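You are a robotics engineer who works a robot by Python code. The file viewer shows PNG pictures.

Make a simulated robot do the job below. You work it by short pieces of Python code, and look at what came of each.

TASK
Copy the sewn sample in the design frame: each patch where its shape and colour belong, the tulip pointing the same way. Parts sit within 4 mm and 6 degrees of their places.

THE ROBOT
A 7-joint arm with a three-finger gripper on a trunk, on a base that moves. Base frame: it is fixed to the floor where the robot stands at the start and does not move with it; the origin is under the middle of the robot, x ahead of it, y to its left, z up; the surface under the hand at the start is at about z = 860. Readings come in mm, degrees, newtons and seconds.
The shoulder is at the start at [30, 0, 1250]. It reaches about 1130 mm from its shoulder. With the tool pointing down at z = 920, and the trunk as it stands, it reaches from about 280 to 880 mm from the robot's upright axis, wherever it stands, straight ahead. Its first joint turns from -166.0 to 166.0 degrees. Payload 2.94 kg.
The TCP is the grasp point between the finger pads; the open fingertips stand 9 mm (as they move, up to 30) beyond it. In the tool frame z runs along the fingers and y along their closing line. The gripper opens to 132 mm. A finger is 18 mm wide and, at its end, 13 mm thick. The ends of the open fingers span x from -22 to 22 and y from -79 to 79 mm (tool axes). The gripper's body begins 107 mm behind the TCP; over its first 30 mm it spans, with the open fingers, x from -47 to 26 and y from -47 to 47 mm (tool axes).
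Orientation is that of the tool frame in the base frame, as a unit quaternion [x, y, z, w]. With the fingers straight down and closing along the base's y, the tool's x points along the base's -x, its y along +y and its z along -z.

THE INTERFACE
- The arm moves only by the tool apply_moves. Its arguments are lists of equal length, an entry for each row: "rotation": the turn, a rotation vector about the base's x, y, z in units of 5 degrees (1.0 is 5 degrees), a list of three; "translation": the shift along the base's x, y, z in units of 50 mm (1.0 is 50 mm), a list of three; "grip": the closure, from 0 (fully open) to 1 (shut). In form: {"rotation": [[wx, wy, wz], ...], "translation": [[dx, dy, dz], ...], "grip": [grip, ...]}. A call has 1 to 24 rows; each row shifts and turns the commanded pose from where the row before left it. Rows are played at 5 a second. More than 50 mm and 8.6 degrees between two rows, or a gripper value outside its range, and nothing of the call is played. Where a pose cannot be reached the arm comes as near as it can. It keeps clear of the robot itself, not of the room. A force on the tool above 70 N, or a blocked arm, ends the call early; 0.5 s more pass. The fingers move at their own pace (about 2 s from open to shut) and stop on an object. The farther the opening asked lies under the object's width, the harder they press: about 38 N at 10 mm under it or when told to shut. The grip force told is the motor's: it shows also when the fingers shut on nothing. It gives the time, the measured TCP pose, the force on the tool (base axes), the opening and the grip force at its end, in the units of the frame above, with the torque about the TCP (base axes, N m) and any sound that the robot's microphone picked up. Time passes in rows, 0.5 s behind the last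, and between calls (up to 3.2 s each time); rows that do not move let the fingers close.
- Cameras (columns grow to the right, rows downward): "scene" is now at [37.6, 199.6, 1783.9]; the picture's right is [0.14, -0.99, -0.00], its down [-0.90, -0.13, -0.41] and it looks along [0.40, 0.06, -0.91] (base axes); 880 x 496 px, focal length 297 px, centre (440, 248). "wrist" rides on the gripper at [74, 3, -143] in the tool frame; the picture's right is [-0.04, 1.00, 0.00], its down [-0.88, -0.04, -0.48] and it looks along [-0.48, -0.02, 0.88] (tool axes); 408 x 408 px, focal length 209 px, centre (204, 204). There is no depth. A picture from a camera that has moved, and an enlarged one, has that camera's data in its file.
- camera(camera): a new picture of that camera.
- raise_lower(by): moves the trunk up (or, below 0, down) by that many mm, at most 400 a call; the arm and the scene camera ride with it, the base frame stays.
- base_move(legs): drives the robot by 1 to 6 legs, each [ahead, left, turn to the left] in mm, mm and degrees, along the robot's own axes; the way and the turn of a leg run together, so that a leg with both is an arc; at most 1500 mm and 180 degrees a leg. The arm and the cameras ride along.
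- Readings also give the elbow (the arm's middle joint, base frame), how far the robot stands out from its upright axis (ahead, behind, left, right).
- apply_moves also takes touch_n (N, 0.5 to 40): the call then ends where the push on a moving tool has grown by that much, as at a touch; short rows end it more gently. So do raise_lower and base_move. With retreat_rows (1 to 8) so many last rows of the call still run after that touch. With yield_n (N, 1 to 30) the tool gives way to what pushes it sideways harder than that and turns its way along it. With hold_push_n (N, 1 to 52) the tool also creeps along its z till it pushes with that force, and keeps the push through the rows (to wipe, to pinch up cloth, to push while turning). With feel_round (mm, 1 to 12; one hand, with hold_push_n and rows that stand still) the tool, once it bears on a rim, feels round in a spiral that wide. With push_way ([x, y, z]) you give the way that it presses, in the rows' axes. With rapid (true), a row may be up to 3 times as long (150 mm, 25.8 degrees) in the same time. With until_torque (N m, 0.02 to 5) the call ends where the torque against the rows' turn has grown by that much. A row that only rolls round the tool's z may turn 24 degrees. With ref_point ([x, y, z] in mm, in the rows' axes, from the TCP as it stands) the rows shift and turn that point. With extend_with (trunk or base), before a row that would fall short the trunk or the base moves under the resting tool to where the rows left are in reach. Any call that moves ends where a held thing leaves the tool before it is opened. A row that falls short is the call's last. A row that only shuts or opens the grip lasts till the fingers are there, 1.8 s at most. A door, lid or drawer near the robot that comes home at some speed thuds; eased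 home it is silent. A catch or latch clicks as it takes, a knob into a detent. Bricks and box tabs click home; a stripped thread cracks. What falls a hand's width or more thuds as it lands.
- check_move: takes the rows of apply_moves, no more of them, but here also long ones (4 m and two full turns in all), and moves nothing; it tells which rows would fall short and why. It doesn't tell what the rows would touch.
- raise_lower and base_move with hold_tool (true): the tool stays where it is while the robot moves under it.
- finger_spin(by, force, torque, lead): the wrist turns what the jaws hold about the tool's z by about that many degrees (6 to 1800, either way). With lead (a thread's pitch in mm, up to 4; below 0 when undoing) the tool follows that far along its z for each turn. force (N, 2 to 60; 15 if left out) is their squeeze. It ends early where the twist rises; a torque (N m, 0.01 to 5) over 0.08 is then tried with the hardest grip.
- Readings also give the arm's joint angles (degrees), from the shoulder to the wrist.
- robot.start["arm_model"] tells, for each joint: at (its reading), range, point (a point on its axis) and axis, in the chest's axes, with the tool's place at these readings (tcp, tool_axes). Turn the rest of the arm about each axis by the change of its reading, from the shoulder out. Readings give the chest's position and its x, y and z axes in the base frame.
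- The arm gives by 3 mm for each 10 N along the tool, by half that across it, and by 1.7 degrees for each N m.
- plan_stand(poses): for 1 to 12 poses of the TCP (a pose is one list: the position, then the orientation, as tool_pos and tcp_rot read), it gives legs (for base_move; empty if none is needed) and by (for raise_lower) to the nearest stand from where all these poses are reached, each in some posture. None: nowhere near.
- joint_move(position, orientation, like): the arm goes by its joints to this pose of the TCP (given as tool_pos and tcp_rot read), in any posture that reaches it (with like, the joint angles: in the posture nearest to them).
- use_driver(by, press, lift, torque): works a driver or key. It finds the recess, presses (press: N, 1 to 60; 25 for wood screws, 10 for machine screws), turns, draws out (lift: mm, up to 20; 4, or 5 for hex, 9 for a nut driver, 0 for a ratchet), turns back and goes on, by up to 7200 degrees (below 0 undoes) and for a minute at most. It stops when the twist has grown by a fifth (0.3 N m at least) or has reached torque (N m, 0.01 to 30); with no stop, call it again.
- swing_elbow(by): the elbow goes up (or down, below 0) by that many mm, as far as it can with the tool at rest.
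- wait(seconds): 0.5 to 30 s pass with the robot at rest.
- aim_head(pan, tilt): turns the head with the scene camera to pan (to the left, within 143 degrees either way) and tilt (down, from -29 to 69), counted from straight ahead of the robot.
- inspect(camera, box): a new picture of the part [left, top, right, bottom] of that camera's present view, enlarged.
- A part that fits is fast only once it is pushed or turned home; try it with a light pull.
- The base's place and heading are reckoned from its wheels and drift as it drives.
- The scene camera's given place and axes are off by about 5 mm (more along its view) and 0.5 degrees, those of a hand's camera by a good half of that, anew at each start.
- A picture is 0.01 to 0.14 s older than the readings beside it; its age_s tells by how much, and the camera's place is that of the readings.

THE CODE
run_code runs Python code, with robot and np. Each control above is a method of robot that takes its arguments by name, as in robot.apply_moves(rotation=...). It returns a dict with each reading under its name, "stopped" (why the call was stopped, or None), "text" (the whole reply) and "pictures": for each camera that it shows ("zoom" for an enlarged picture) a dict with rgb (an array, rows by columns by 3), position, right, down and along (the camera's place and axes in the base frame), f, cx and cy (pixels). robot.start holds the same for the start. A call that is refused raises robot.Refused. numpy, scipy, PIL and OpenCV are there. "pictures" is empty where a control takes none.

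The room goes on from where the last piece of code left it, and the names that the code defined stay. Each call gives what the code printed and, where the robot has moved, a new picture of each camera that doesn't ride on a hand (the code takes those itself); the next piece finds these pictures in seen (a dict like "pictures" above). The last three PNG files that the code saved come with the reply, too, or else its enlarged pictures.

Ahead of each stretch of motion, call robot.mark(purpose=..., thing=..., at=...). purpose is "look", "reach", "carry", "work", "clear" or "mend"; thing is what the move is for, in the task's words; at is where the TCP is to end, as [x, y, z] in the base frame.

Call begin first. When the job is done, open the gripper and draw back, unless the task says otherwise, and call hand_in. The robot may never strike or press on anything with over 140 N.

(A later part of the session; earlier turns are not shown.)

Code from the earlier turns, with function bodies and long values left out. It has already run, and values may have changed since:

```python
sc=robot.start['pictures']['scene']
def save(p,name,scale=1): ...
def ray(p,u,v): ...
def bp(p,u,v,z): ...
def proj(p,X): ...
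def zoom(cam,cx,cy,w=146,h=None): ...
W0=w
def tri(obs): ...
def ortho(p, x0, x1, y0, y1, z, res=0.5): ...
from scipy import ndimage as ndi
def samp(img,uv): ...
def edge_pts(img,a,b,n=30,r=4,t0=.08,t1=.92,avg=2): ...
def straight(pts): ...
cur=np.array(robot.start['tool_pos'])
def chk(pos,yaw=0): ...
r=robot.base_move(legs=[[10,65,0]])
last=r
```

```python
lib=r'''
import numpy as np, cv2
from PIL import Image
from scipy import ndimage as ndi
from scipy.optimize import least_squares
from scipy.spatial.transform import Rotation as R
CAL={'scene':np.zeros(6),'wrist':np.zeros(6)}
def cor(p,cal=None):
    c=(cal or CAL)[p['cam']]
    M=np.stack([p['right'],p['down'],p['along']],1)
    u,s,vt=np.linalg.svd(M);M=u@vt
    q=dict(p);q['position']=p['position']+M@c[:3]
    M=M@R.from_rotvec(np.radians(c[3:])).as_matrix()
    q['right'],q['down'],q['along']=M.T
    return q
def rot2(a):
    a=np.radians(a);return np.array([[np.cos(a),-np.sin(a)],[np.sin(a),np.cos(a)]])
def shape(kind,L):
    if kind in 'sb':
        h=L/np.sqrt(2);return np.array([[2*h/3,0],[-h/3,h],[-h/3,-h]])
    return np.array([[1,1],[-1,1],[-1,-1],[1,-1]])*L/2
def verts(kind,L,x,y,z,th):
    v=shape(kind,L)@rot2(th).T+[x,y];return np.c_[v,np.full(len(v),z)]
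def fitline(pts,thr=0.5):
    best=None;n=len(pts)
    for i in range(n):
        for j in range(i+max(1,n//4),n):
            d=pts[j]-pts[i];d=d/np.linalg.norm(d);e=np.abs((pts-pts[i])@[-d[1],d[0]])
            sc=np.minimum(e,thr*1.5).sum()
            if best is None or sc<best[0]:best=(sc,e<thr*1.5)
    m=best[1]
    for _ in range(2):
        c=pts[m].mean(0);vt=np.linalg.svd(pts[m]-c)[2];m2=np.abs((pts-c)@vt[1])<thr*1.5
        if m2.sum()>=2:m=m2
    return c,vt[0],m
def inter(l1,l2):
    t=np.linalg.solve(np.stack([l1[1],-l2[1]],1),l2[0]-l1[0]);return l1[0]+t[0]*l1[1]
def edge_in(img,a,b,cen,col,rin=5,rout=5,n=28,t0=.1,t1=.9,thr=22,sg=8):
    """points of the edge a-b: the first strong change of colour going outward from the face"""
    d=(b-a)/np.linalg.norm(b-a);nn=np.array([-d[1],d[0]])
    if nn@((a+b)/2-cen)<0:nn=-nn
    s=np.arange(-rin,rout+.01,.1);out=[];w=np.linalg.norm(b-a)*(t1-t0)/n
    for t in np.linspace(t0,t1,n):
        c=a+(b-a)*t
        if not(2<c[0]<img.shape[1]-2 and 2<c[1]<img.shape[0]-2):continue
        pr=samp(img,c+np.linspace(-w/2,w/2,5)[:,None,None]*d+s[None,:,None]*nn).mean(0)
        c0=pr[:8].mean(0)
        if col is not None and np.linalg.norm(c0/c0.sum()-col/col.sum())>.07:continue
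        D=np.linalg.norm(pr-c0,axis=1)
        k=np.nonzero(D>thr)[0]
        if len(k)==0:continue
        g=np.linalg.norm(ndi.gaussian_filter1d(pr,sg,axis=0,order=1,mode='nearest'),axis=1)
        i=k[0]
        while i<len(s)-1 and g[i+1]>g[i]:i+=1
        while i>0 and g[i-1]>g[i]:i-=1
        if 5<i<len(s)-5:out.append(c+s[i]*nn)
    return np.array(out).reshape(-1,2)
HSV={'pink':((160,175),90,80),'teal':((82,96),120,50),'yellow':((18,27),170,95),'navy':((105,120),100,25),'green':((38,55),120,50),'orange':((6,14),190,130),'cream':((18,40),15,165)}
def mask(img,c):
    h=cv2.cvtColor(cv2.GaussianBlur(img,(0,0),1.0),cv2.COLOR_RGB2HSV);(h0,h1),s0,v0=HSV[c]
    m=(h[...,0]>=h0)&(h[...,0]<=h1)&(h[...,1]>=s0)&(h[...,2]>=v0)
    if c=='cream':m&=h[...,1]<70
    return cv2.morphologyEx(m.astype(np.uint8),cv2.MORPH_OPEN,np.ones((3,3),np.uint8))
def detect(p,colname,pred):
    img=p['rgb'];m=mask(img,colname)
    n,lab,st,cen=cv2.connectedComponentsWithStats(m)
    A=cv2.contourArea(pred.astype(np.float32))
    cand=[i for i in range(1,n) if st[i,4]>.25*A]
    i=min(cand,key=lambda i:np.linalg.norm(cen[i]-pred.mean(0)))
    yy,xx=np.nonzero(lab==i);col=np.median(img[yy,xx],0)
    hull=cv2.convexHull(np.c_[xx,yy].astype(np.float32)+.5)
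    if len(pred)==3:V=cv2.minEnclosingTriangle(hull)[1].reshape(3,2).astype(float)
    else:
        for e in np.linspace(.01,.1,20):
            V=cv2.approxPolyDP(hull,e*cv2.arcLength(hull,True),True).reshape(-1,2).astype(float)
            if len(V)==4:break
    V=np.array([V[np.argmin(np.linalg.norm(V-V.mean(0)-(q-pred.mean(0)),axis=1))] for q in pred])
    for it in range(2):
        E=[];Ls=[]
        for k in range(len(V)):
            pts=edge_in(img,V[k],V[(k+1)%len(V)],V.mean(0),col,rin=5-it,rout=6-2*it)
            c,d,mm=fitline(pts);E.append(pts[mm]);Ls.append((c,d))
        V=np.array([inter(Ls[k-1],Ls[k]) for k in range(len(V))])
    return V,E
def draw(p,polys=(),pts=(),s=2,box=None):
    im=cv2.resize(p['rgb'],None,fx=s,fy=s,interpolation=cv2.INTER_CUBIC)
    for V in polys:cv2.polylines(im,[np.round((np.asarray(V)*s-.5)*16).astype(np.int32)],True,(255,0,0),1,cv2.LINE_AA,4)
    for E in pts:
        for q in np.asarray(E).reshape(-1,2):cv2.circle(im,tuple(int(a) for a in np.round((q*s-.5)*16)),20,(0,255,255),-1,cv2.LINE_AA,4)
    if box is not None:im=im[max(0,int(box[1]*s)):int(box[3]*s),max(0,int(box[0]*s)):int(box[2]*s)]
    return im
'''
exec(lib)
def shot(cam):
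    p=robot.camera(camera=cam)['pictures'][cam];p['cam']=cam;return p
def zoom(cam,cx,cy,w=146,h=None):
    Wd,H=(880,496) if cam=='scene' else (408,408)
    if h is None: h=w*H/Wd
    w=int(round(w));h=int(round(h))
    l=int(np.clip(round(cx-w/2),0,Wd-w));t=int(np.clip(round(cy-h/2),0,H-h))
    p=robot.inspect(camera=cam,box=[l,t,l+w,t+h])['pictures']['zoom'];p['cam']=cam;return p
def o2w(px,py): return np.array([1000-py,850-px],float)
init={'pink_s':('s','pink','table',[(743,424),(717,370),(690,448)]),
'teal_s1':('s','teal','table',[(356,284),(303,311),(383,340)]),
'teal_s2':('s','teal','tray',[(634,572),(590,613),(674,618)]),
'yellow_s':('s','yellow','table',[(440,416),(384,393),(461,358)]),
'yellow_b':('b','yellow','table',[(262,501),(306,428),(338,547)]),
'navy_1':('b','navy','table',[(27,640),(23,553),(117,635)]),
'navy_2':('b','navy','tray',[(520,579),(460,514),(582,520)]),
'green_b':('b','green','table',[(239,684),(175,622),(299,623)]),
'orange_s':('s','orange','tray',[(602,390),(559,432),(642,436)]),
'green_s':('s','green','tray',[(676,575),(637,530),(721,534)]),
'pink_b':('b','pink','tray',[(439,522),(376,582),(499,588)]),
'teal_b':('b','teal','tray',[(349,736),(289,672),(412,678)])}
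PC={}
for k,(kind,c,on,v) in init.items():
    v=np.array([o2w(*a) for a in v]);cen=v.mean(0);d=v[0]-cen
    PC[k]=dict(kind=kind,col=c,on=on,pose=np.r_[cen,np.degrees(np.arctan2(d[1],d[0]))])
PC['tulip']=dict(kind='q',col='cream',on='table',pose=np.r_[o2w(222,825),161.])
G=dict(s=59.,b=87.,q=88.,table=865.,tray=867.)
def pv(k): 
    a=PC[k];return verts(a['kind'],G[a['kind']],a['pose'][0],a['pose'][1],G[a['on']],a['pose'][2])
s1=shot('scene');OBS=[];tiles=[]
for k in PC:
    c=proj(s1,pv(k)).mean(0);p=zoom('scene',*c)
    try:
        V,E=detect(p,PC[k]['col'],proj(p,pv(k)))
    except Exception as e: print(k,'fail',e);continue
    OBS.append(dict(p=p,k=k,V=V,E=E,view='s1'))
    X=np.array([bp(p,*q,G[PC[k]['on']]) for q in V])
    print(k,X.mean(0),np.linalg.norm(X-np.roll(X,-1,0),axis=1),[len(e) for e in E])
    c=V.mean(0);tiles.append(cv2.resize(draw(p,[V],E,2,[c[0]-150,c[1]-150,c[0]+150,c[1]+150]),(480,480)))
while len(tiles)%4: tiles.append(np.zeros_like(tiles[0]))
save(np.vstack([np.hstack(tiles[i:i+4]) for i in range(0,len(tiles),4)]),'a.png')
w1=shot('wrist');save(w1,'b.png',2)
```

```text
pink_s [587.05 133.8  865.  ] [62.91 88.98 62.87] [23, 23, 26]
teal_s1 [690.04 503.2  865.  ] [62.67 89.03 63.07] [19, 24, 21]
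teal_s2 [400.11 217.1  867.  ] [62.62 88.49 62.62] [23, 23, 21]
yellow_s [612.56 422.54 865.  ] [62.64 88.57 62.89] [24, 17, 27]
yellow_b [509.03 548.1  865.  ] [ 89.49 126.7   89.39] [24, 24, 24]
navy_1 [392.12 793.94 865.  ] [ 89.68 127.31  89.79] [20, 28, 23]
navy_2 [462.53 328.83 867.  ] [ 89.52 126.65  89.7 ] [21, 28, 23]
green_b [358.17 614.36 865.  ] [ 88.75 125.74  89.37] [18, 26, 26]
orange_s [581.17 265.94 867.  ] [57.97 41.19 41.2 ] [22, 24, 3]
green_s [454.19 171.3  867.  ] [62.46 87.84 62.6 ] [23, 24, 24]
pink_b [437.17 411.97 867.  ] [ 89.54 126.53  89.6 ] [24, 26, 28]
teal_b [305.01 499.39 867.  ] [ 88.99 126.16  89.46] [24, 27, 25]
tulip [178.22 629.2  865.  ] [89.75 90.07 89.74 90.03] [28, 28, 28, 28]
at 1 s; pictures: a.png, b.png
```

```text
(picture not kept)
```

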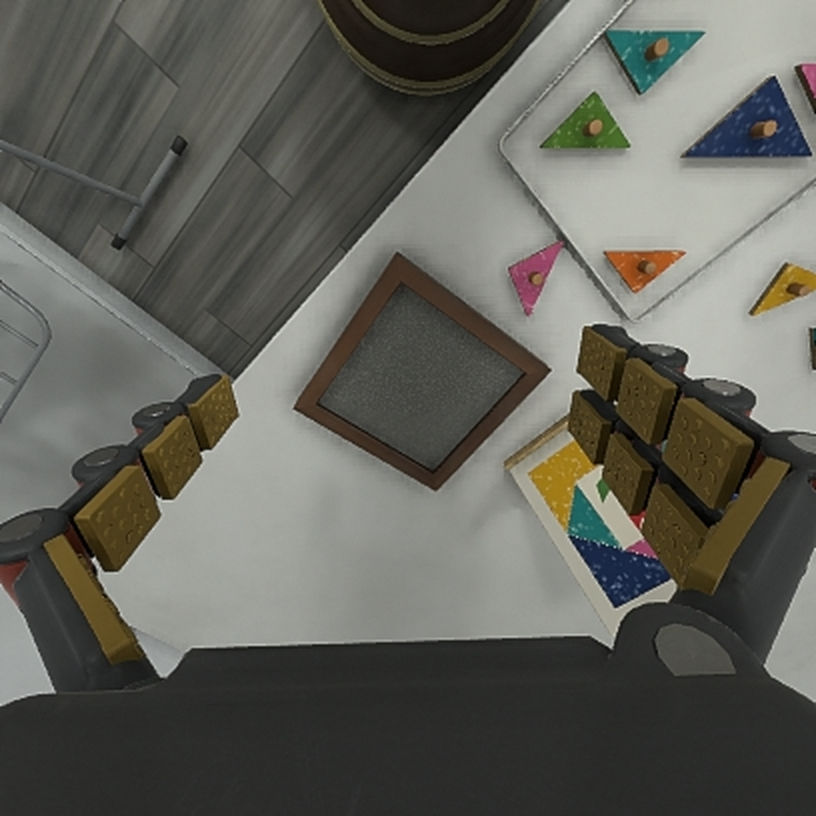

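```python
HSV['orange']=((6,14),175,100)
OBS=[o for o in OBS if o['k']!='orange_s']
def obs_piece(k,base,view,store=True,margin=1.5):
    cam=base['cam'];uv=proj(cor(base),pv(k));c=(uv.min(0)+uv.max(0))/2
    p=zoom(cam,*c) if cam=='scene' else zoom(cam,*c,min(408,max(68,margin*np.ptp(uv,axis=0).max())))
    V,E=detect(p,PC[k]['col'],proj(cor(p),pv(k)))
    o=dict(p=p,k=k,V=V,E=E,view=view)
    if store:OBS.append(o)
    return o
def tile(o,sz=480):
    p=o['p'];V=o['V'];c=(V.min(0)+V.max(0))/2
    if p['cam']=='wrist':return cv2.resize(draw(p,[V],o['E'],2),(sz,sz))
    h=max(100,np.ptp(V,axis=0).max()*.6)
    return cv2.resize(draw(p,[V],o['E'],2,[c[0]-h,c[1]-h,c[0]+h,c[1]+h]),(sz,sz))
def sheet(tiles,name,n=3):
    tiles=list(tiles)
    while len(tiles)%n: tiles.append(np.zeros_like(tiles[0]))
    save(np.vstack([np.hstack(tiles[i:i+n]) for i in range(0,len(tiles),n)]),name)
T=[tile(obs_piece('orange_s',s1,'s1'))]
for k in ['pink_s','teal_s2','navy_2','orange_s','green_s']:
    T.append(tile(obs_piece(k,w1,'w1')))
sheet(T,'a.png')
fs=zoom('scene',536,197);fw=zoom('wrist',211,186,140)
save(fs,'b.png',2);save(fw,'c.png',3)
```

```text
at 1 s; pictures: a.png, b.png, c.png
```

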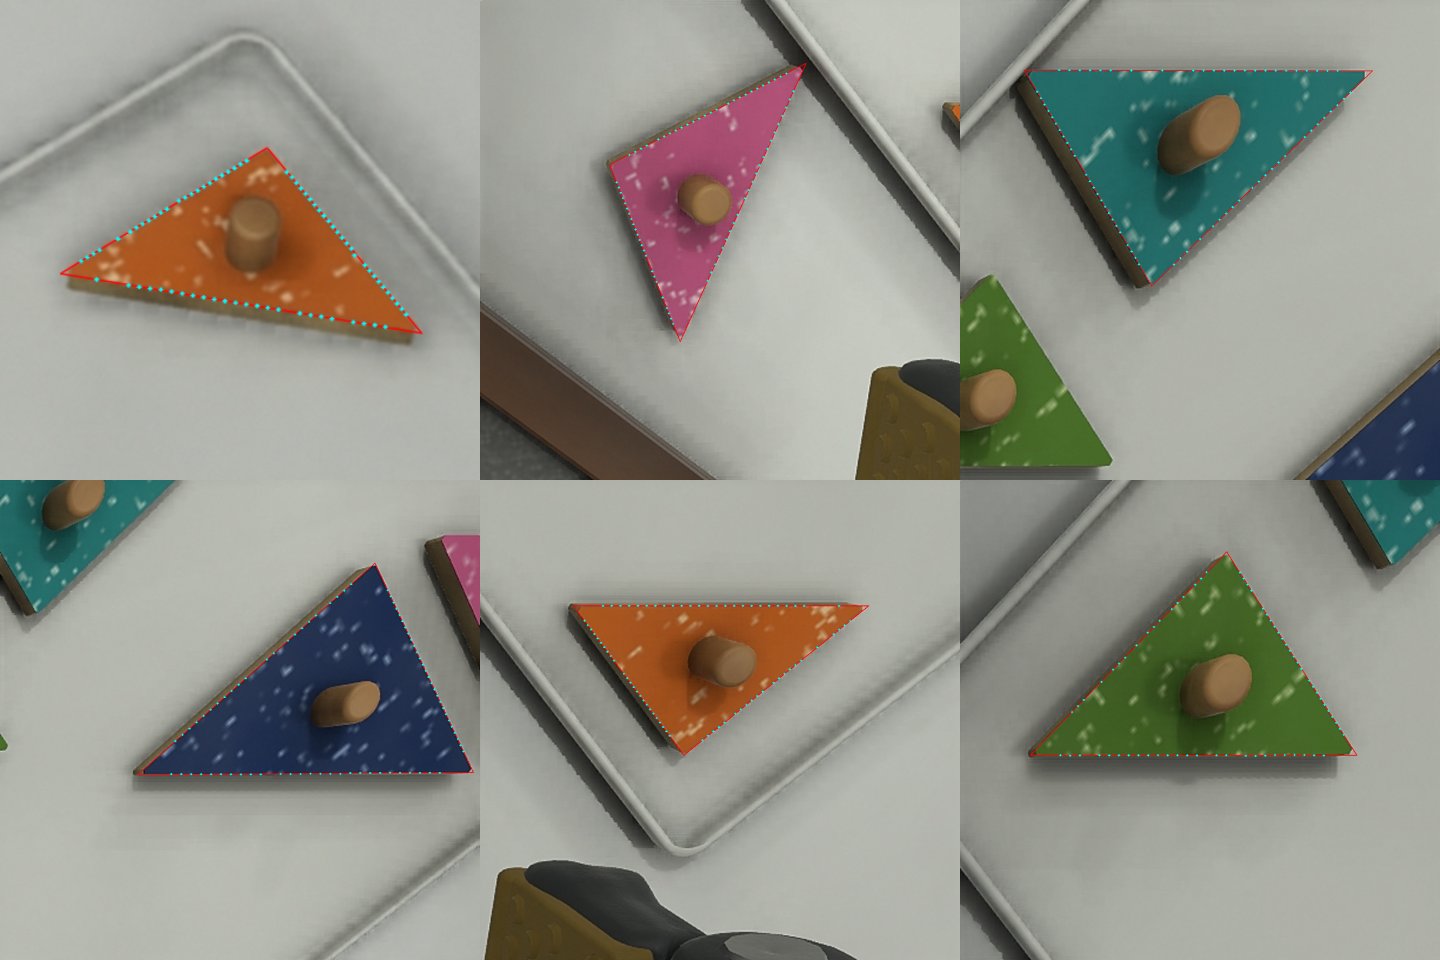

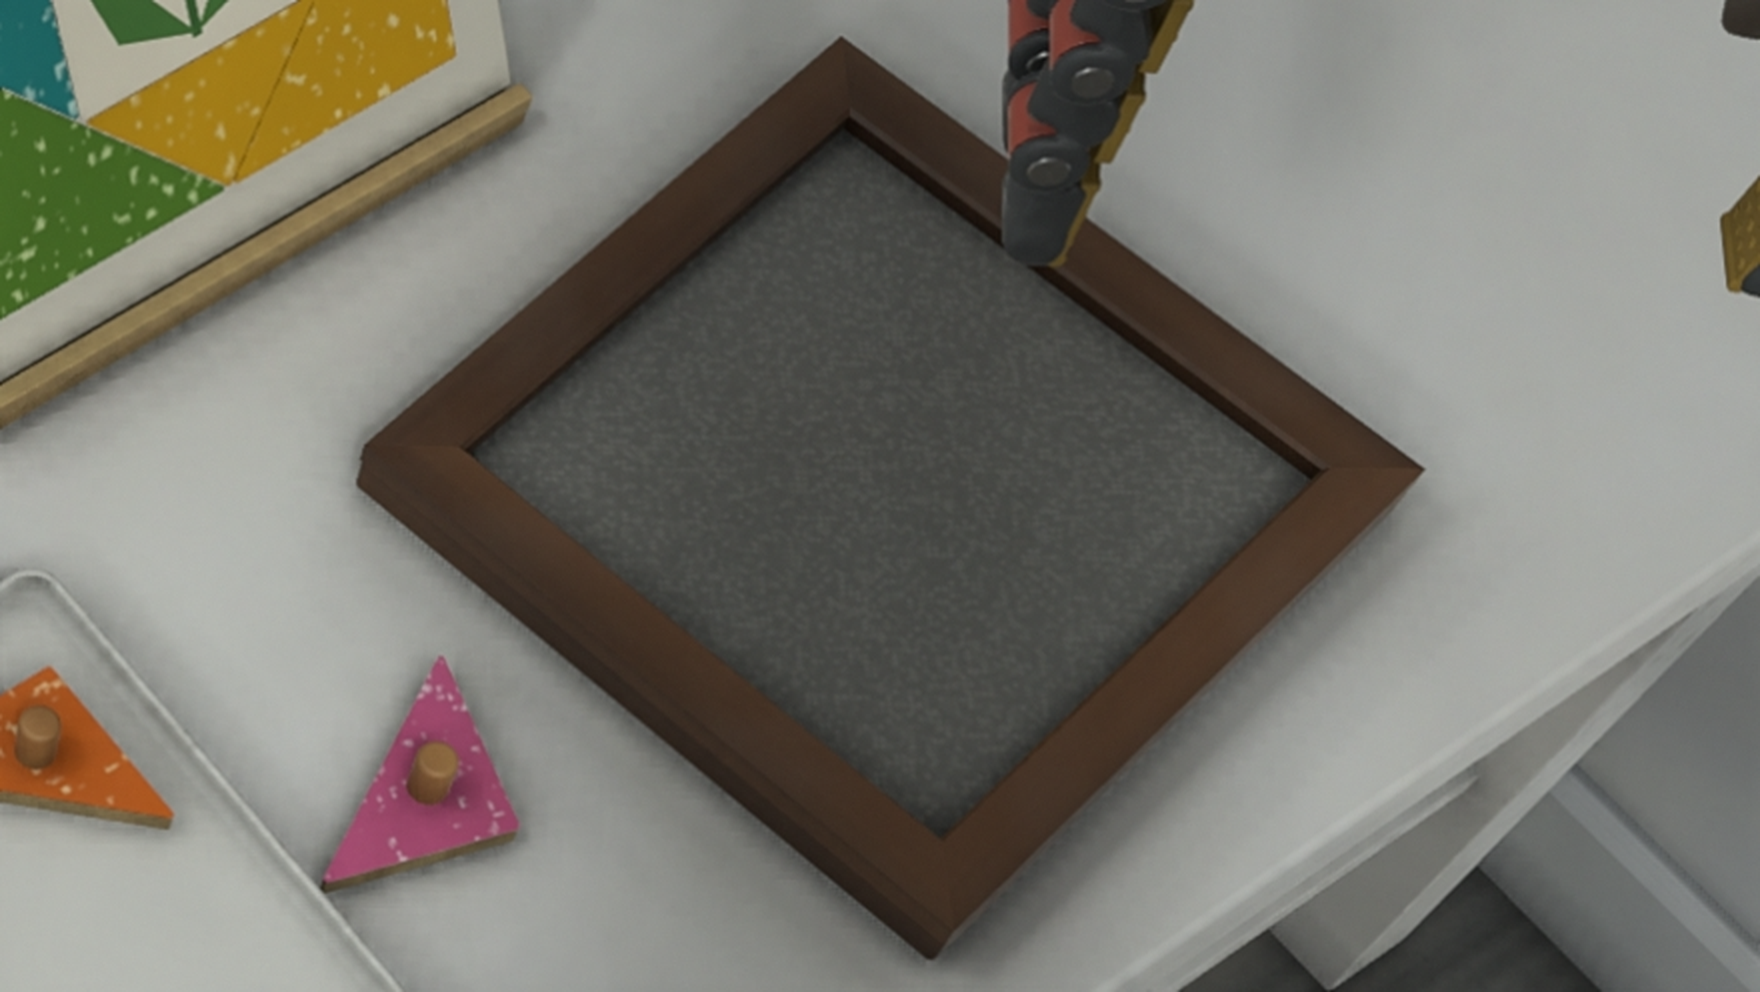

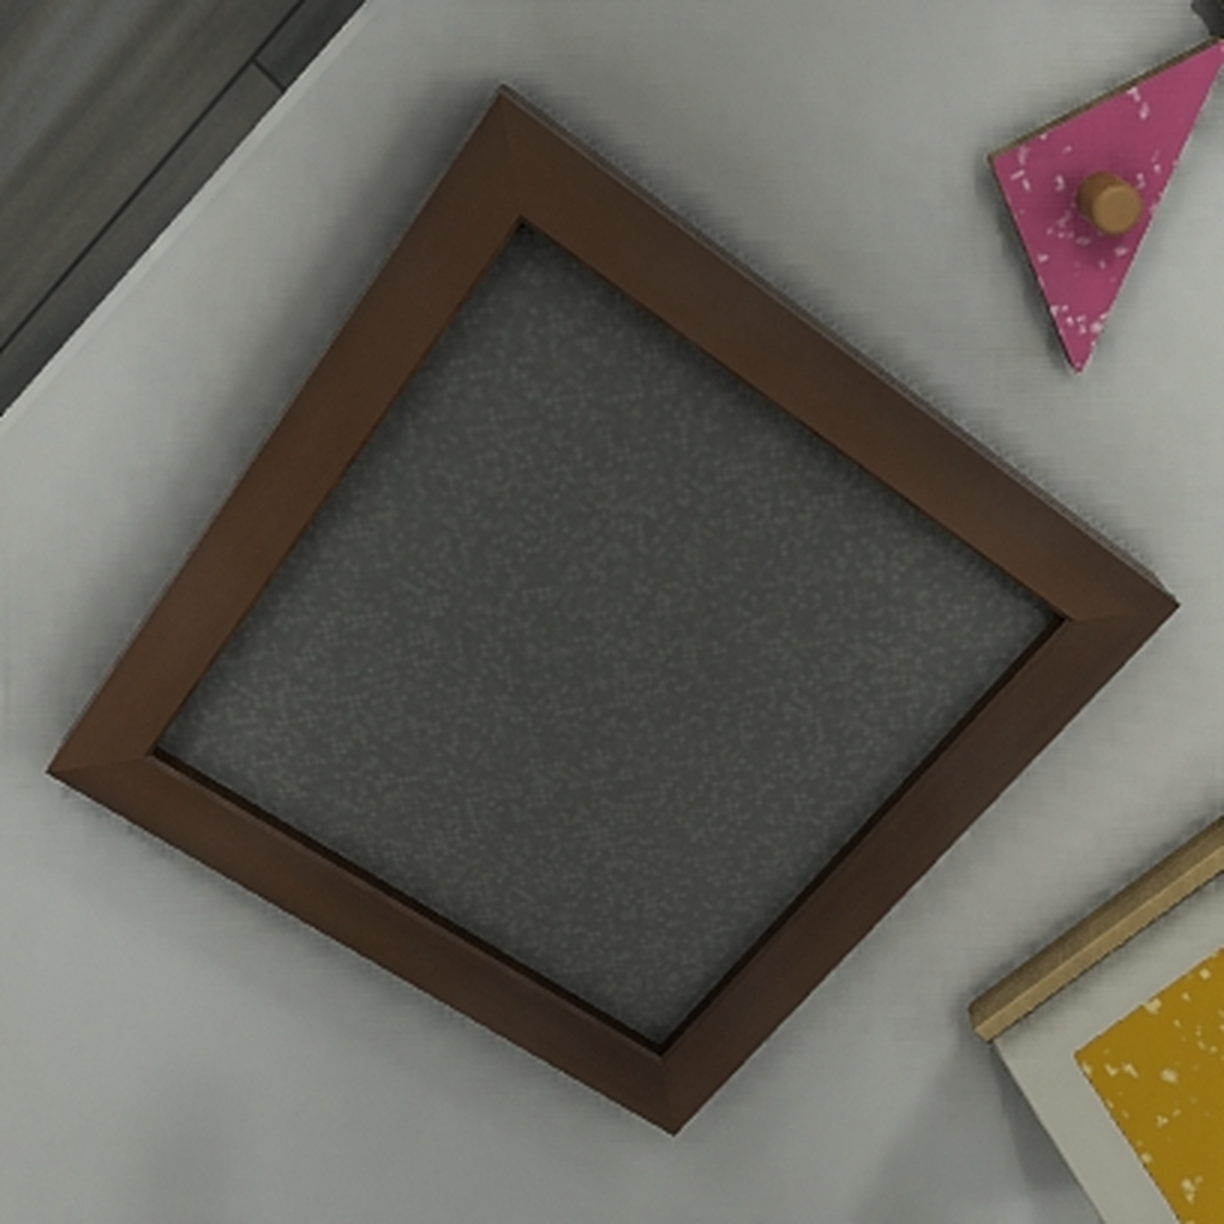

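```python
FR=dict(pose=np.array([712.,0.,52.]))
G.update(fi=184.,ftop=876.,ffloor=868.)
def fv(z='ftop',G_=None,pose=None):
    G_=G_ or G;pose=FR['pose'] if pose is None else pose
    return verts('q',G_['fi'],pose[0],pose[1],G_[z],pose[2])
def lip_pts(img,a,b,cen,wall,r=6,n=40,t0=.05,t1=.95,bottom=False):
    d=(b-a)/np.linalg.norm(b-a);nn=np.array([-d[1],d[0]])
    if nn@((a+b)/2-cen)>0:nn=-nn   # inward
    s=np.arange(-r,r+.01,.1);out=[];w=min(8,np.linalg.norm(b-a)*(t1-t0)/n)
    for t in np.linspace(t0,t1,n):
        c=a+(b-a)*t
        if not(r<c[0]<img.shape[1]-r and r<c[1]<img.shape[0]-r):continue
        pr=samp(img,c+np.linspace(-w/2,w/2,7)[:,None,None]*d+s[None,:,None]*nn).mean(0)
        c0=pr[:8].mean(0);c1=pr[-8:].mean(0)
        if bottom:
            if abs(c1[0]-c1[2])>15:continue
            g=ndi.gaussian_filter1d(pr[:,1],8,order=1,mode='nearest')
        else:
            if not(c0[0]>c0[1]*1.2 and c0[1]>c0[2]*1.02 and c0[0]<150 and c0[2]>.3*c0[0]):continue
            sig=pr[:,0] if wall else pr[:,0]-pr[:,2]
            g=-ndi.gaussian_filter1d(sig,8,order=1,mode='nearest')
        i=np.argmax(g)
        if 5<i<len(s)-5 and g[i]>.3:out.append(c+s[i]*nn)
    return np.array(out).reshape(-1,2)
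def obs_frame_in(p,V,view,r=6,sides=range(4),store=True,floor=True):
    q=cor(p);X=fv();Xb=fv('ffloor');dV=proj(q,Xb)-proj(q,X);E=[];B=[]
    for k in range(4):
        k2=(k+1)%4;mid=(X[k]+X[k2])/2;inn=X.mean(0)-mid;inn/=np.linalg.norm(inn)
        slope=(q['position']-mid)@inn/(q['position'][2]-mid[2])
        e=np.zeros((0,2));b=e
        if k in sides:
            pts=lip_pts(p['rgb'],V[k],V[k2],V.mean(0),slope>.12,r)
            if len(pts)>=6:e=pts[fitline(pts)[2]]
            if slope>.3 and floor:
                pts=lip_pts(p['rgb'],V[k]+dV[k],V[k2]+dV[k2],V.mean(0),True,r,bottom=True)
                if len(pts)>=6:b=pts[fitline(pts)[2]]
        E.append(e);B.append(b)
    o=dict(p=p,k='frame',V=V,E=E,B=B,view=view)
    if store:OBS.append(o)
    return o
print(proj(fs,fv())*2,proj(fw,fv())*3)
o1=obs_frame_in(fs,np.array([(464,448),(945,838),(1326,469),(849,118)])/2,'s1')
o2=obs_frame_in(fw,np.array([(1068,620),(521,213),(150,753),(663,1058)])/3,'w1')
save(draw(fs,[],o1['E']+o1['B'],2),'a.png');save(draw(fw,[],o2['E']+o2['B'],3),'b.png')
def edge_res(q,X,E):
    uv=proj(q,X);out=[]
    for k,e in enumerate(E):
        if len(e)==0:continue
        a,b=uv[k],uv[(k+1)%len(uv)];d=(b-a)/np.linalg.norm(b-a)
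        out.append((e-a)@[-d[1],d[0]])
    return out
def ends(E):
    out=[]
    for e in E:
        if len(e)<5:out.append(np.zeros((0,2)));continue
        c=e.mean(0);d=np.linalg.svd(e-c)[2][0];sd=((e-c)@d).std();out.append(np.array([c-d*sd,c+d*sd]))
    return out
VOFF={}
ZPRI={'table':(866,6)}
def bundle(verbose=True):
    keys=list(PC);gk=list(G);views=sorted({o['view'] for o in OBS})
    for o in OBS:
        o['E2']=ends(o['E'])
        if 'B' in o:o['B2']=ends(o['B'])
    x0=np.r_[CAL['scene'],CAL['wrist'],FR['pose'],[G[k] for k in gk],np.concatenate([PC[k]['pose'] for k in keys]),np.concatenate([VOFF.get(v,np.zeros(6)) for v in views])]
    def un(x):
        g=dict(zip(gk,x[15:15+len(gk)]));i=15+len(gk)
        return dict(scene=x[:6],wrist=x[6:12]),x[12:15],g,dict(zip(keys,x[i:i+3*len(keys)].reshape(-1,3))),dict(zip(views,x[i+3*len(keys):].reshape(-1,6)))
    def f(x,det=False):
        cal,fp,g,pp,vo=un(x);res=[]
        for o in OBS:
            cam=o['p']['cam'];q=cor(o['p'],{cam:cal[cam]+vo[o['view']]})
            if o['k']=='frame':
                X=fv('ftop',g,fp);e=edge_res(q,X,o['E2'])+edge_res(q,fv('ffloor',g,fp),o['B2']);sm=.25
            else:
                a=PC[o['k']];P=pp[o['k']];X=verts(a['kind'],g[a['kind']],P[0],P[1],g[a['on']],P[2]);e=edge_res(q,X,o['E2']);sm=.08
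            if not e: res.append(np.zeros(1));continue
            mmpx=((X.mean(0)-q['position'])@q['along'])/q['f']
            res.append(np.concatenate(e)/np.hypot(.25,sm/mmpx))
        if det:return res
        res+=[cal['scene']/[5,5,8,.5,.5,.5],cal['wrist']/[3,3,4.5,.3,.3,.3]]+[v/[.3,.3,.3,.06,.06,.06] for v in vo.values()]
        res.append([(g[k]-m)/s for k,(m,s) in ZPRI.items()])
        return np.concatenate(res)
    s=least_squares(f,x0,loss='soft_l1',f_scale=2.,x_scale='jac',max_nfev=40)
    cal,fp,g,pp,vo=un(s.x);sd=un(np.sqrt(np.diag(np.linalg.pinv(s.jac.T@s.jac))))
    CAL.update(cal);FR['pose']=fp;G.update(g);VOFF.update(vo)
    for k in keys:PC[k]['pose']=pp[k];PC[k]['sd']=sd[3][k]
    if verbose:
        rr=f(s.x,True);print('rms',np.sqrt(np.mean(np.concatenate(rr)**2)).round(2),'worst',sorted([(float(np.abs(r).max().round(1)),o['k'],o['view']) for r,o in zip(rr,OBS)])[-4:])
        for c in cal:print(c,cal[c],'+-',sd[0][c])
        print('frame',fp,'+-',sd[1]);print({k:(round(float(g[k]),2),round(float(sd[2][k]),2)) for k in g})
bundle()
for k in PC:print(k,PC[k]['pose'],PC[k]['sd'])
```

```text
[[ 472.68  458.7 ]
 [ 955.53  846.92]
 [1336.33  474.42]
 [ 857.51  121.75]] [[1068.99  653.92]
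 [ 530.86  266.91]
 [ 165.38  787.93]
 [ 669.62 1082.4 ]]
rms 0.33 worst [(0.8, 'green_s', 'w1'), (0.8, 'navy_2', 'w1'), (0.8, 'orange_s', 'w1'), (0.9, 'green_s', 's1')]
scene [ 1.66  2.52 -4.18 -0.43  0.15 -0.  ] +- [3.61 3.36 6.33 0.13 0.14 0.24]
wrist [0.78 0.4  2.79 0.08 0.07 0.13] +- [2.74 2.74 3.62 0.11 0.15 0.22]
frame [698.21  -0.71  51.69] +- [4.04 3.13 0.26]
{'s': (62.28, 0.54), 'b': (88.74, 0.78), 'q': (89.47, 0.8), 'table': (868.85, 4.95), 'tray': (872.91, 4.92), 'fi': (181.56, 1.6), 'ftop': (881.81, 4.93), 'ffloor': (875.63, 4.97)}
pink_s [ 574.02  128.48 -109.74] [3.4  2.92 0.29]
teal_s1 [675.43 495.46 -19.55] [4.29 4.89 0.37]
teal_s2 [387.61 211.63  -2.64] [3.13 2.98 0.27]
yellow_s [ 598.92  415.55 -155.45] [3.8  4.25 0.36]
yellow_b [496.26 540.55 103.97] [3.78 5.03 0.3 ]
navy_1 [380.27 785.1  137.85] [4.42 6.92 0.3 ]
navy_2 [449.35 322.47 177.67] [3.28 3.55 0.27]
green_b [ 346.7   606.84 -179.84] [3.93 5.47 0.3 ]
orange_s [567.23 243.11  -2.46] [3.45 3.27 0.29]
green_s [441.32 166.06 177.6 ] [3.1  2.86 0.28]
pink_b [424.27 405.1   -2.39] [3.4  4.03 0.3 ]
teal_b [293.31 492.18 177.55] [3.74 4.61 0.3 ]
tulip [167.75 622.32 162.11] [4.49 5.63 0.29]
at 1 s; pictures: a.png, b.png
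```

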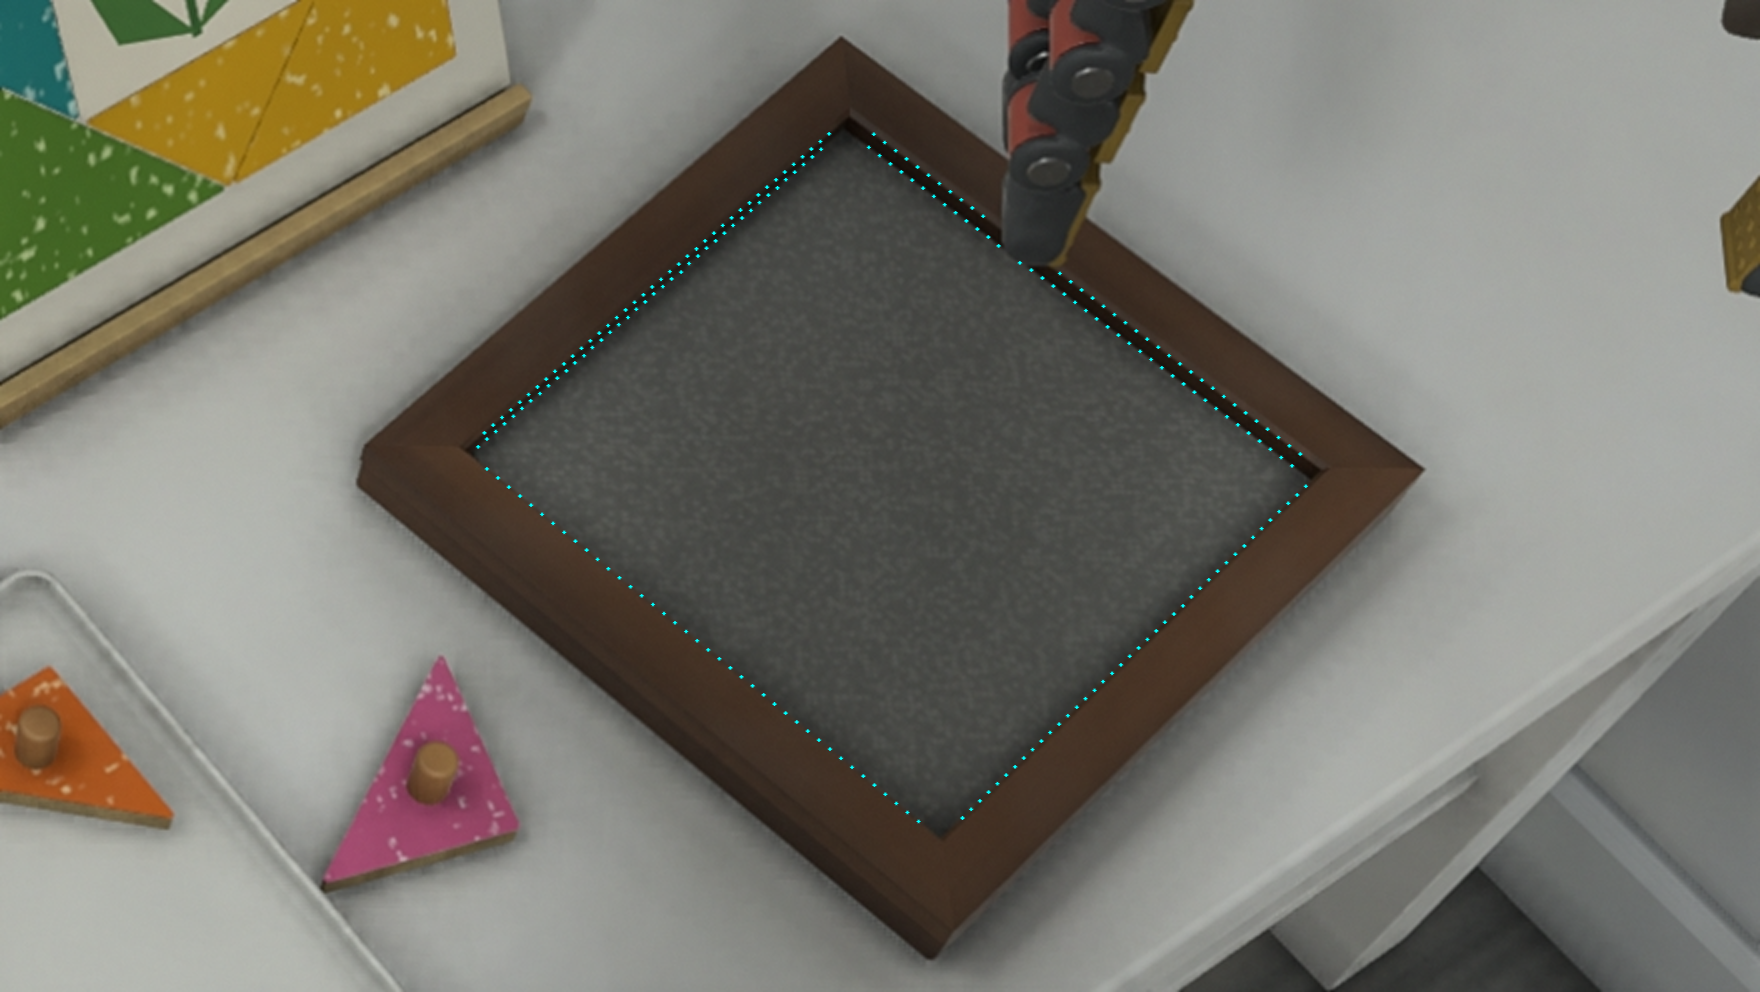

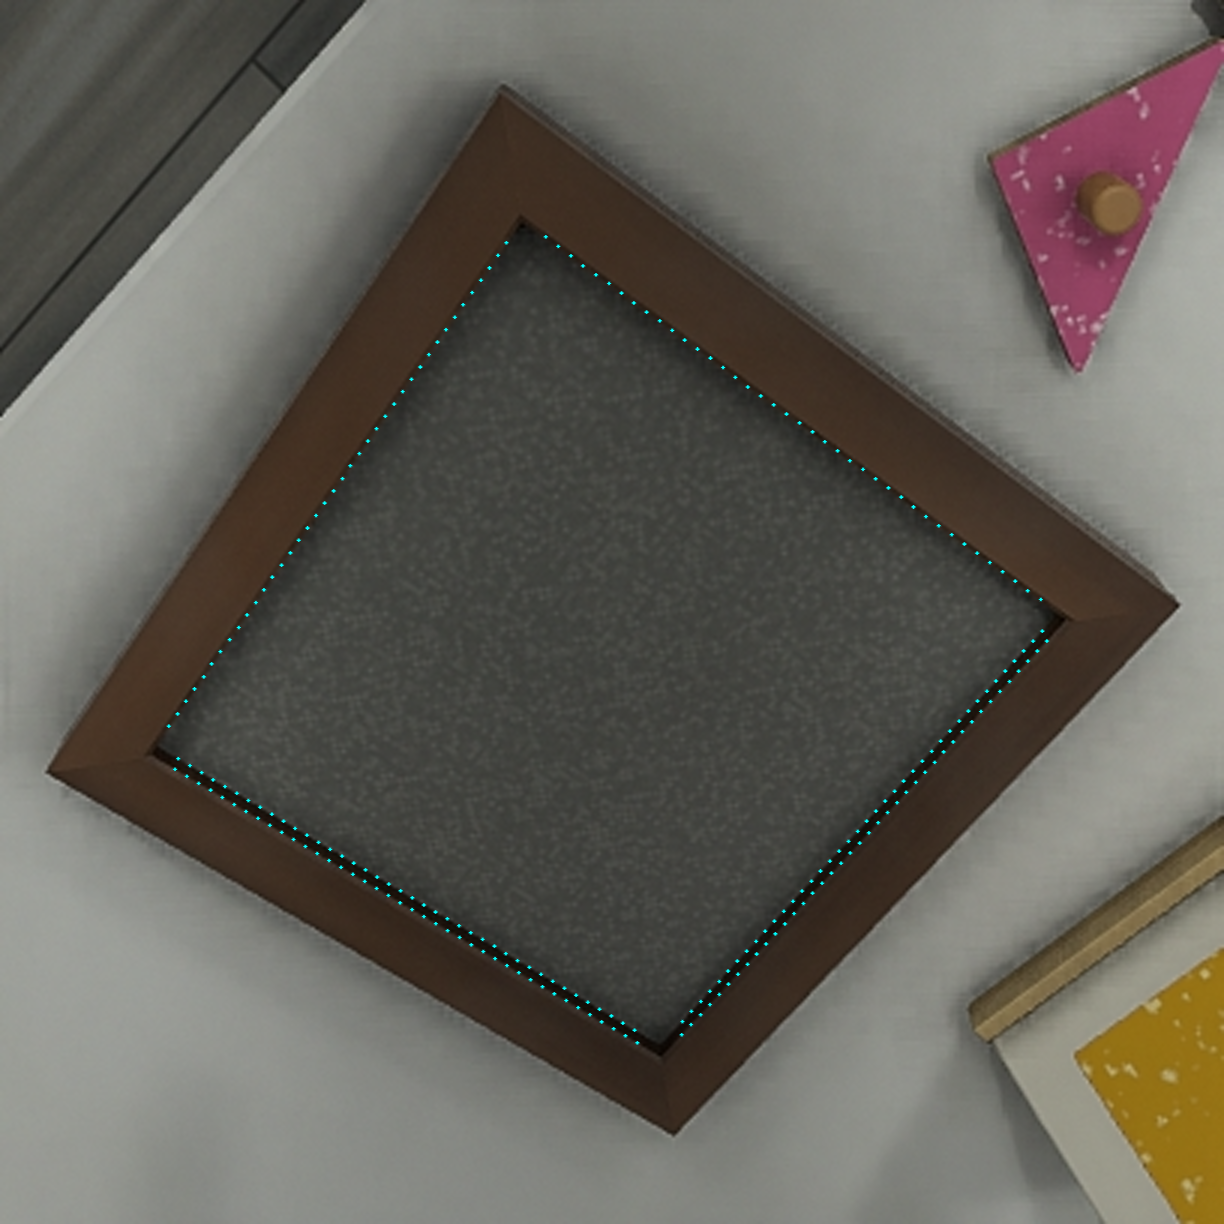

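```python
def circ(c,r,z): 
    a=np.linspace(0,2*np.pi,40,endpoint=False);return np.c_[c[0]+r*np.cos(a),c[1]+r*np.sin(a),np.full(40,z)]
def corv(o): 
    cam=o['p']['cam'];return cor(o['p'],{cam:CAL[cam]+VOFF.get(o['view'],0)})
T=[]
for o in OBS:
    if (o['k'],o['view']) in (('navy_2','w1'),('teal_s2','w1'),('pink_s','w1'),('navy_1','s1'),('tulip','s1'),('teal_s1','s1')):
        a=PC[o['k']];q=corv(o);z=G[a['on']];c=proj(q,np.r_[a['pose'][:2],z+8])
        low=pv(o['k'])-[0,0,6]
        T.append(cv2.resize(draw(o['p'],[proj(q,circ(a['pose'],6.5,z)),proj(q,circ(a['pose'],6.5,z+18)),proj(q,low)],[],4,[c[0]-75,c[1]-75,c[0]+75,c[1]+75]),(600,600)))
sheet(T,'a.png')
R0=R.from_quat([0,1,0,0])
def Ryaw(psi): return R.from_euler('z',psi,degrees=True)*R0
def yaw_of(Rt): return (Rt*R0.inv()).as_euler('zyx',degrees=True)[0]
def bez(P,n=400):
    P=np.array(P,float);t=np.linspace(0,1,n)[:,None,None];Q=np.repeat(P[None],n,0)
    while Q.shape[1]>1:Q=Q[:,:-1]*(1-t)+Q[:,1:]*t
    return Q[:,0]
def rounded(W,rad):
    W=[np.array(w,float) for w in W];out=[W[0]]
    for i in range(1,len(W)-1):
        a,b=W[i-1]-W[i],W[i+1]-W[i];la,lb=np.linalg.norm(a),np.linalg.norm(b)
        ra,rb=rad[i-1] if np.ndim(rad[i-1]) else (rad[i-1],)*2
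        out+=list(bez([W[i]+a/la*min(ra,la),W[i],W[i]+b/lb*min(rb,lb)],40))
    out.append(W[-1]);P=np.array(out)
    s=np.r_[0,np.cumsum(np.linalg.norm(np.diff(P,axis=0),axis=1))];u=np.linspace(0,s[-1],1500)
    return np.stack([np.interp(u,s,P[:,i]) for i in range(3)],1)
def plan(P,Rs,dpsi,Rend,g0,g1,turn=(0,0),vmax=46,wmax=8.2,nmin=3,gspan=(0,.7),ramp=2.5):
    """rows along the path P; the turn runs from turn[0] mm after the start to turn[1] mm before the end"""
    s=np.r_[0,np.cumsum(np.linalg.norm(np.diff(P,axis=0),axis=1))];L=s[-1]
    fr=np.clip((s-turn[0])/max(1e-6,L-turn[0]-turn[1]),0,1)
    if turn!=(0,0):
        fr=ndi.gaussian_filter1d(fr,max(1,len(s)*6/L),mode='nearest');fr=(fr-fr[0])/(fr[-1]-fr[0])
    tau=np.r_[0,np.cumsum(np.maximum(np.diff(s)/vmax,np.abs(np.diff(fr)*dpsi)/wmax))]
    n=max(nmin,int(np.ceil(tau[-1])))
    while True:
        k=np.arange(n)+.5;v=np.minimum(1,np.minimum(k,n-k)/ramp)
        if (v/v.sum()*tau[-1]).max()<=1 and v.sum()>=tau[-1]:break
        n+=1
    tt=np.r_[0,np.cumsum(v)]/v.sum()*tau[-1]
    X=np.stack([np.interp(tt,tau,P[:,i]) for i in range(3)],1);F=np.interp(tt,tau,fr)
    err=(Rend*(R.from_euler('z',dpsi,degrees=True)*Rs).inv()).as_rotvec()
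    Rk=[R.from_rotvec(err*f)*R.from_euler('z',dpsi*f,degrees=True)*Rs for f in F]
    rot=[(np.degrees((Rk[i+1]*Rk[i].inv()).as_rotvec())/5).tolist() for i in range(n)]
    gf=np.clip(((np.arange(n)+1)/n-gspan[0])/(gspan[1]-gspan[0]),0,1)
    return dict(rotation=rot,translation=(np.diff(X,axis=0)/50).tolist(),grip=(g0+(g1-g0)*gf).tolist())
def brief(r):
    print('t',r['clock'],'pos',r['tool_pos'],'rot',r['tcp_rot'],'yaw %.2f'%yaw_of(R.from_quat(r['tcp_rot'])),'F',r['wrist_force'],'w',r['gripper_width'],'gf',r['finger_force'],'stopped',r['stopped'])
GO=0.74
p0=np.array(last['tool_pos']);tg=np.r_[PC['navy_2']['pose'][:2],965]
rows=plan(bez([p0,tg+[0,0,110],tg]),R.from_quat(last['tcp_rot']),55,Ryaw(55),0,GO)
print(len(rows['grip']),np.array(rows['translation'])*50,robot.check_move(**rows)['text'])
```

```text
12 [[ -2.49   8.16  -3.04]
 [ -7.44  24.43  -9.29]
 [-12.33  40.46 -16.19]
 [-12.21  40.07 -17.21]
 [-12.05  39.55 -18.47]
 [-11.83  38.83 -20.08]
 [-11.5   37.75 -22.21]
 [-10.97  35.99 -25.18]
 [ -9.97  32.73 -29.6 ]
 [ -7.75  25.42 -36.44]
 [ -2.33   7.63 -25.85]
 [ -0.17   0.56  -9.03]] every row is in reach
at 1 s; pictures: scene, a.png
```

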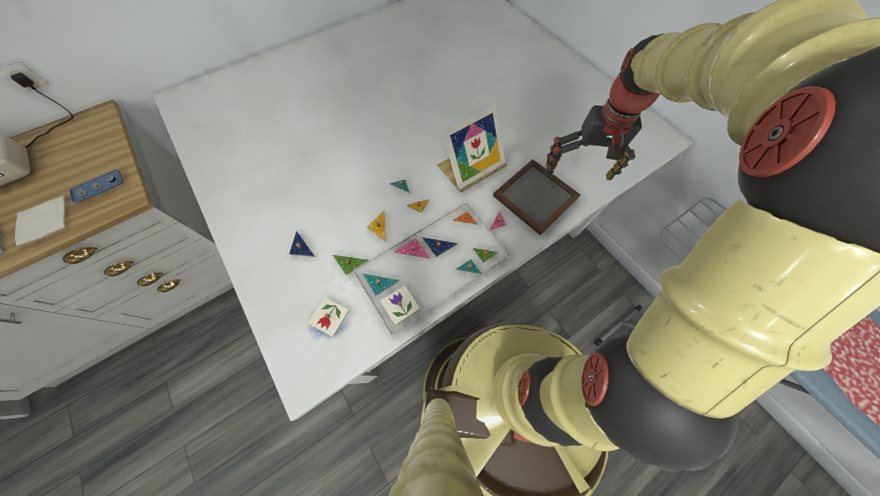

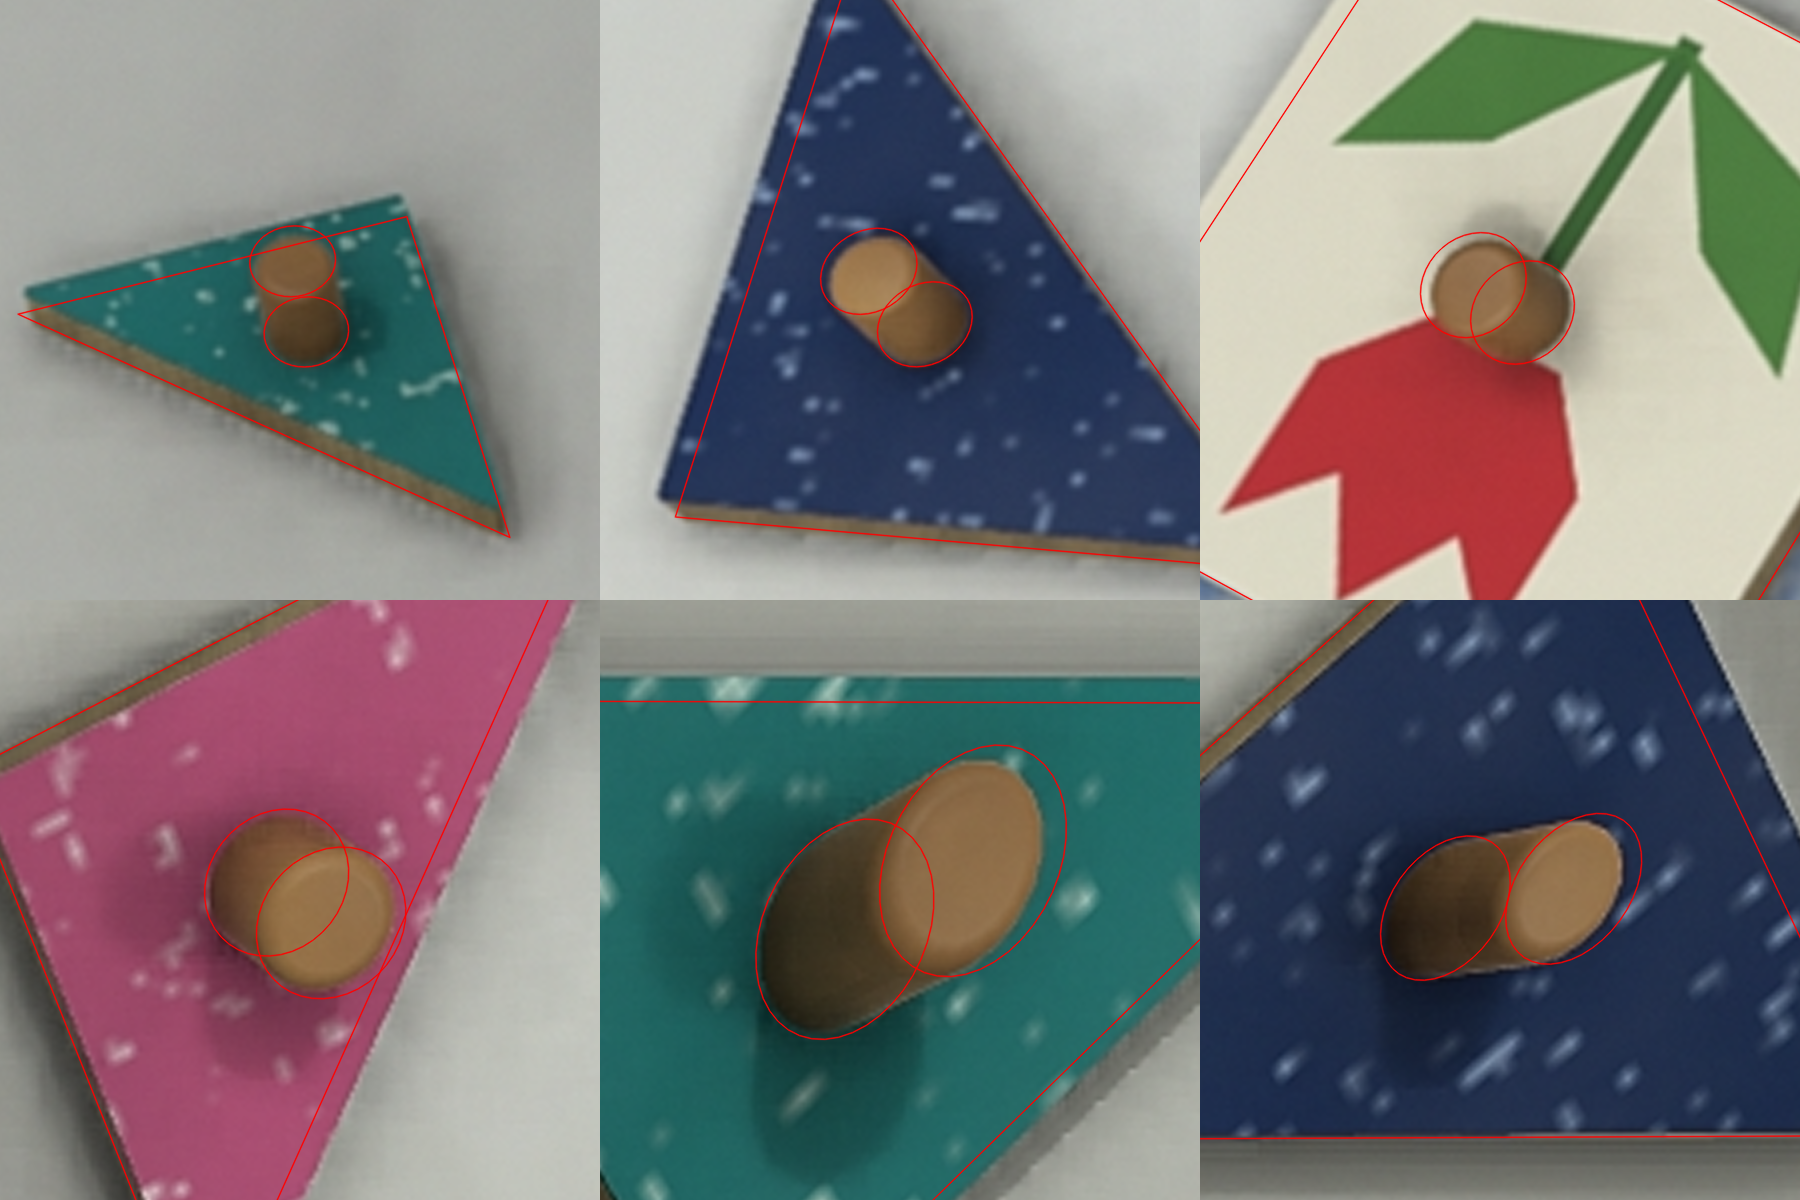

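```python
OPEN=dict(r=last,s=zoom('scene',585,160),wl=zoom('wrist',100,210,68),wr=zoom('wrist',305,195,80))
LOG=[]
CMD=dict(p=np.array(last['tool_pos']),R=R.from_quat(last['tcp_rot']),g=0.)
def play(rows,**kw):
    global last
    r=robot.apply_moves(**rows,**kw);last=r
    CMD['p']=CMD['p']+np.sum(rows['translation'],0)*50
    for v in rows['rotation']:CMD['R']=R.from_rotvec(np.radians(np.array(v)*5))*CMD['R']
    CMD['g']=rows['grip'][-1]
    LOG.append({k:v for k,v in r.items() if k!='pictures'});brief(r)
    print('   meas-cmd',np.array(r['tool_pos'])-CMD['p'],np.degrees((R.from_quat(r['tcp_rot'])*CMD['R'].inv()).as_rotvec()))
    return r
robot.mark(purpose='reach',thing='large navy patch in the tray',at=[449,322,900])
r=play(rows);print(r['text'])
w2=shot('wrist');s2=shot('scene');save(w2,'a.png',2.5)
c=proj(cor(s2),np.array(r['tool_pos']));zs=zoom('scene',*c);save(zs,'b.png',1.5)
```

```text
t 4.4 pos [449.0, 320.8, 964.6] rot [-0.459, 0.888, 0.001, 0.0] yaw 54.67 F [-0.1, -0.2, 0.3] w 34.2 gf 0.0 stopped None
   meas-cmd [-0.35 -1.67 -0.4 ] [ 0.1   0.05 -0.33]
clock: 4.4
tool_pos: [449.0, 320.8, 964.6]
tcp_rot: [-0.459, 0.888, 0.001, 0.0]
wrist_force: [-0.1, -0.2, 0.3]
wrist_torque: [0.04, -0.01, 0.04]
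gripper_width: 34.2
finger_force: 0.0
joint angles: [-32.2, 14.2, 34.6, 103.8, 0.2, 27.2, -22.7]
elbow: [250.9, 197.7, 1585.9]
joints allow a turn about the tool's z of: [190.0, -150.0]
trunk travel left (down, up): [-314.0, 226.0]
robot x, y, heading: [10.8, 63.4, 0.1]
stands out: [504.0, 278.0, 321.0, 270.0]
chest position: [14.3, 67.6, 1248.8]
chest axes: [[1.0, -0.0008, -0.0037], [0.0008, 1.0, -0.0031], [0.0037, 0.0031, 1.0]]
head pan, tilt: [8.2, 65.7]
at 4 s; pictures: scene, a.png, b.png
```

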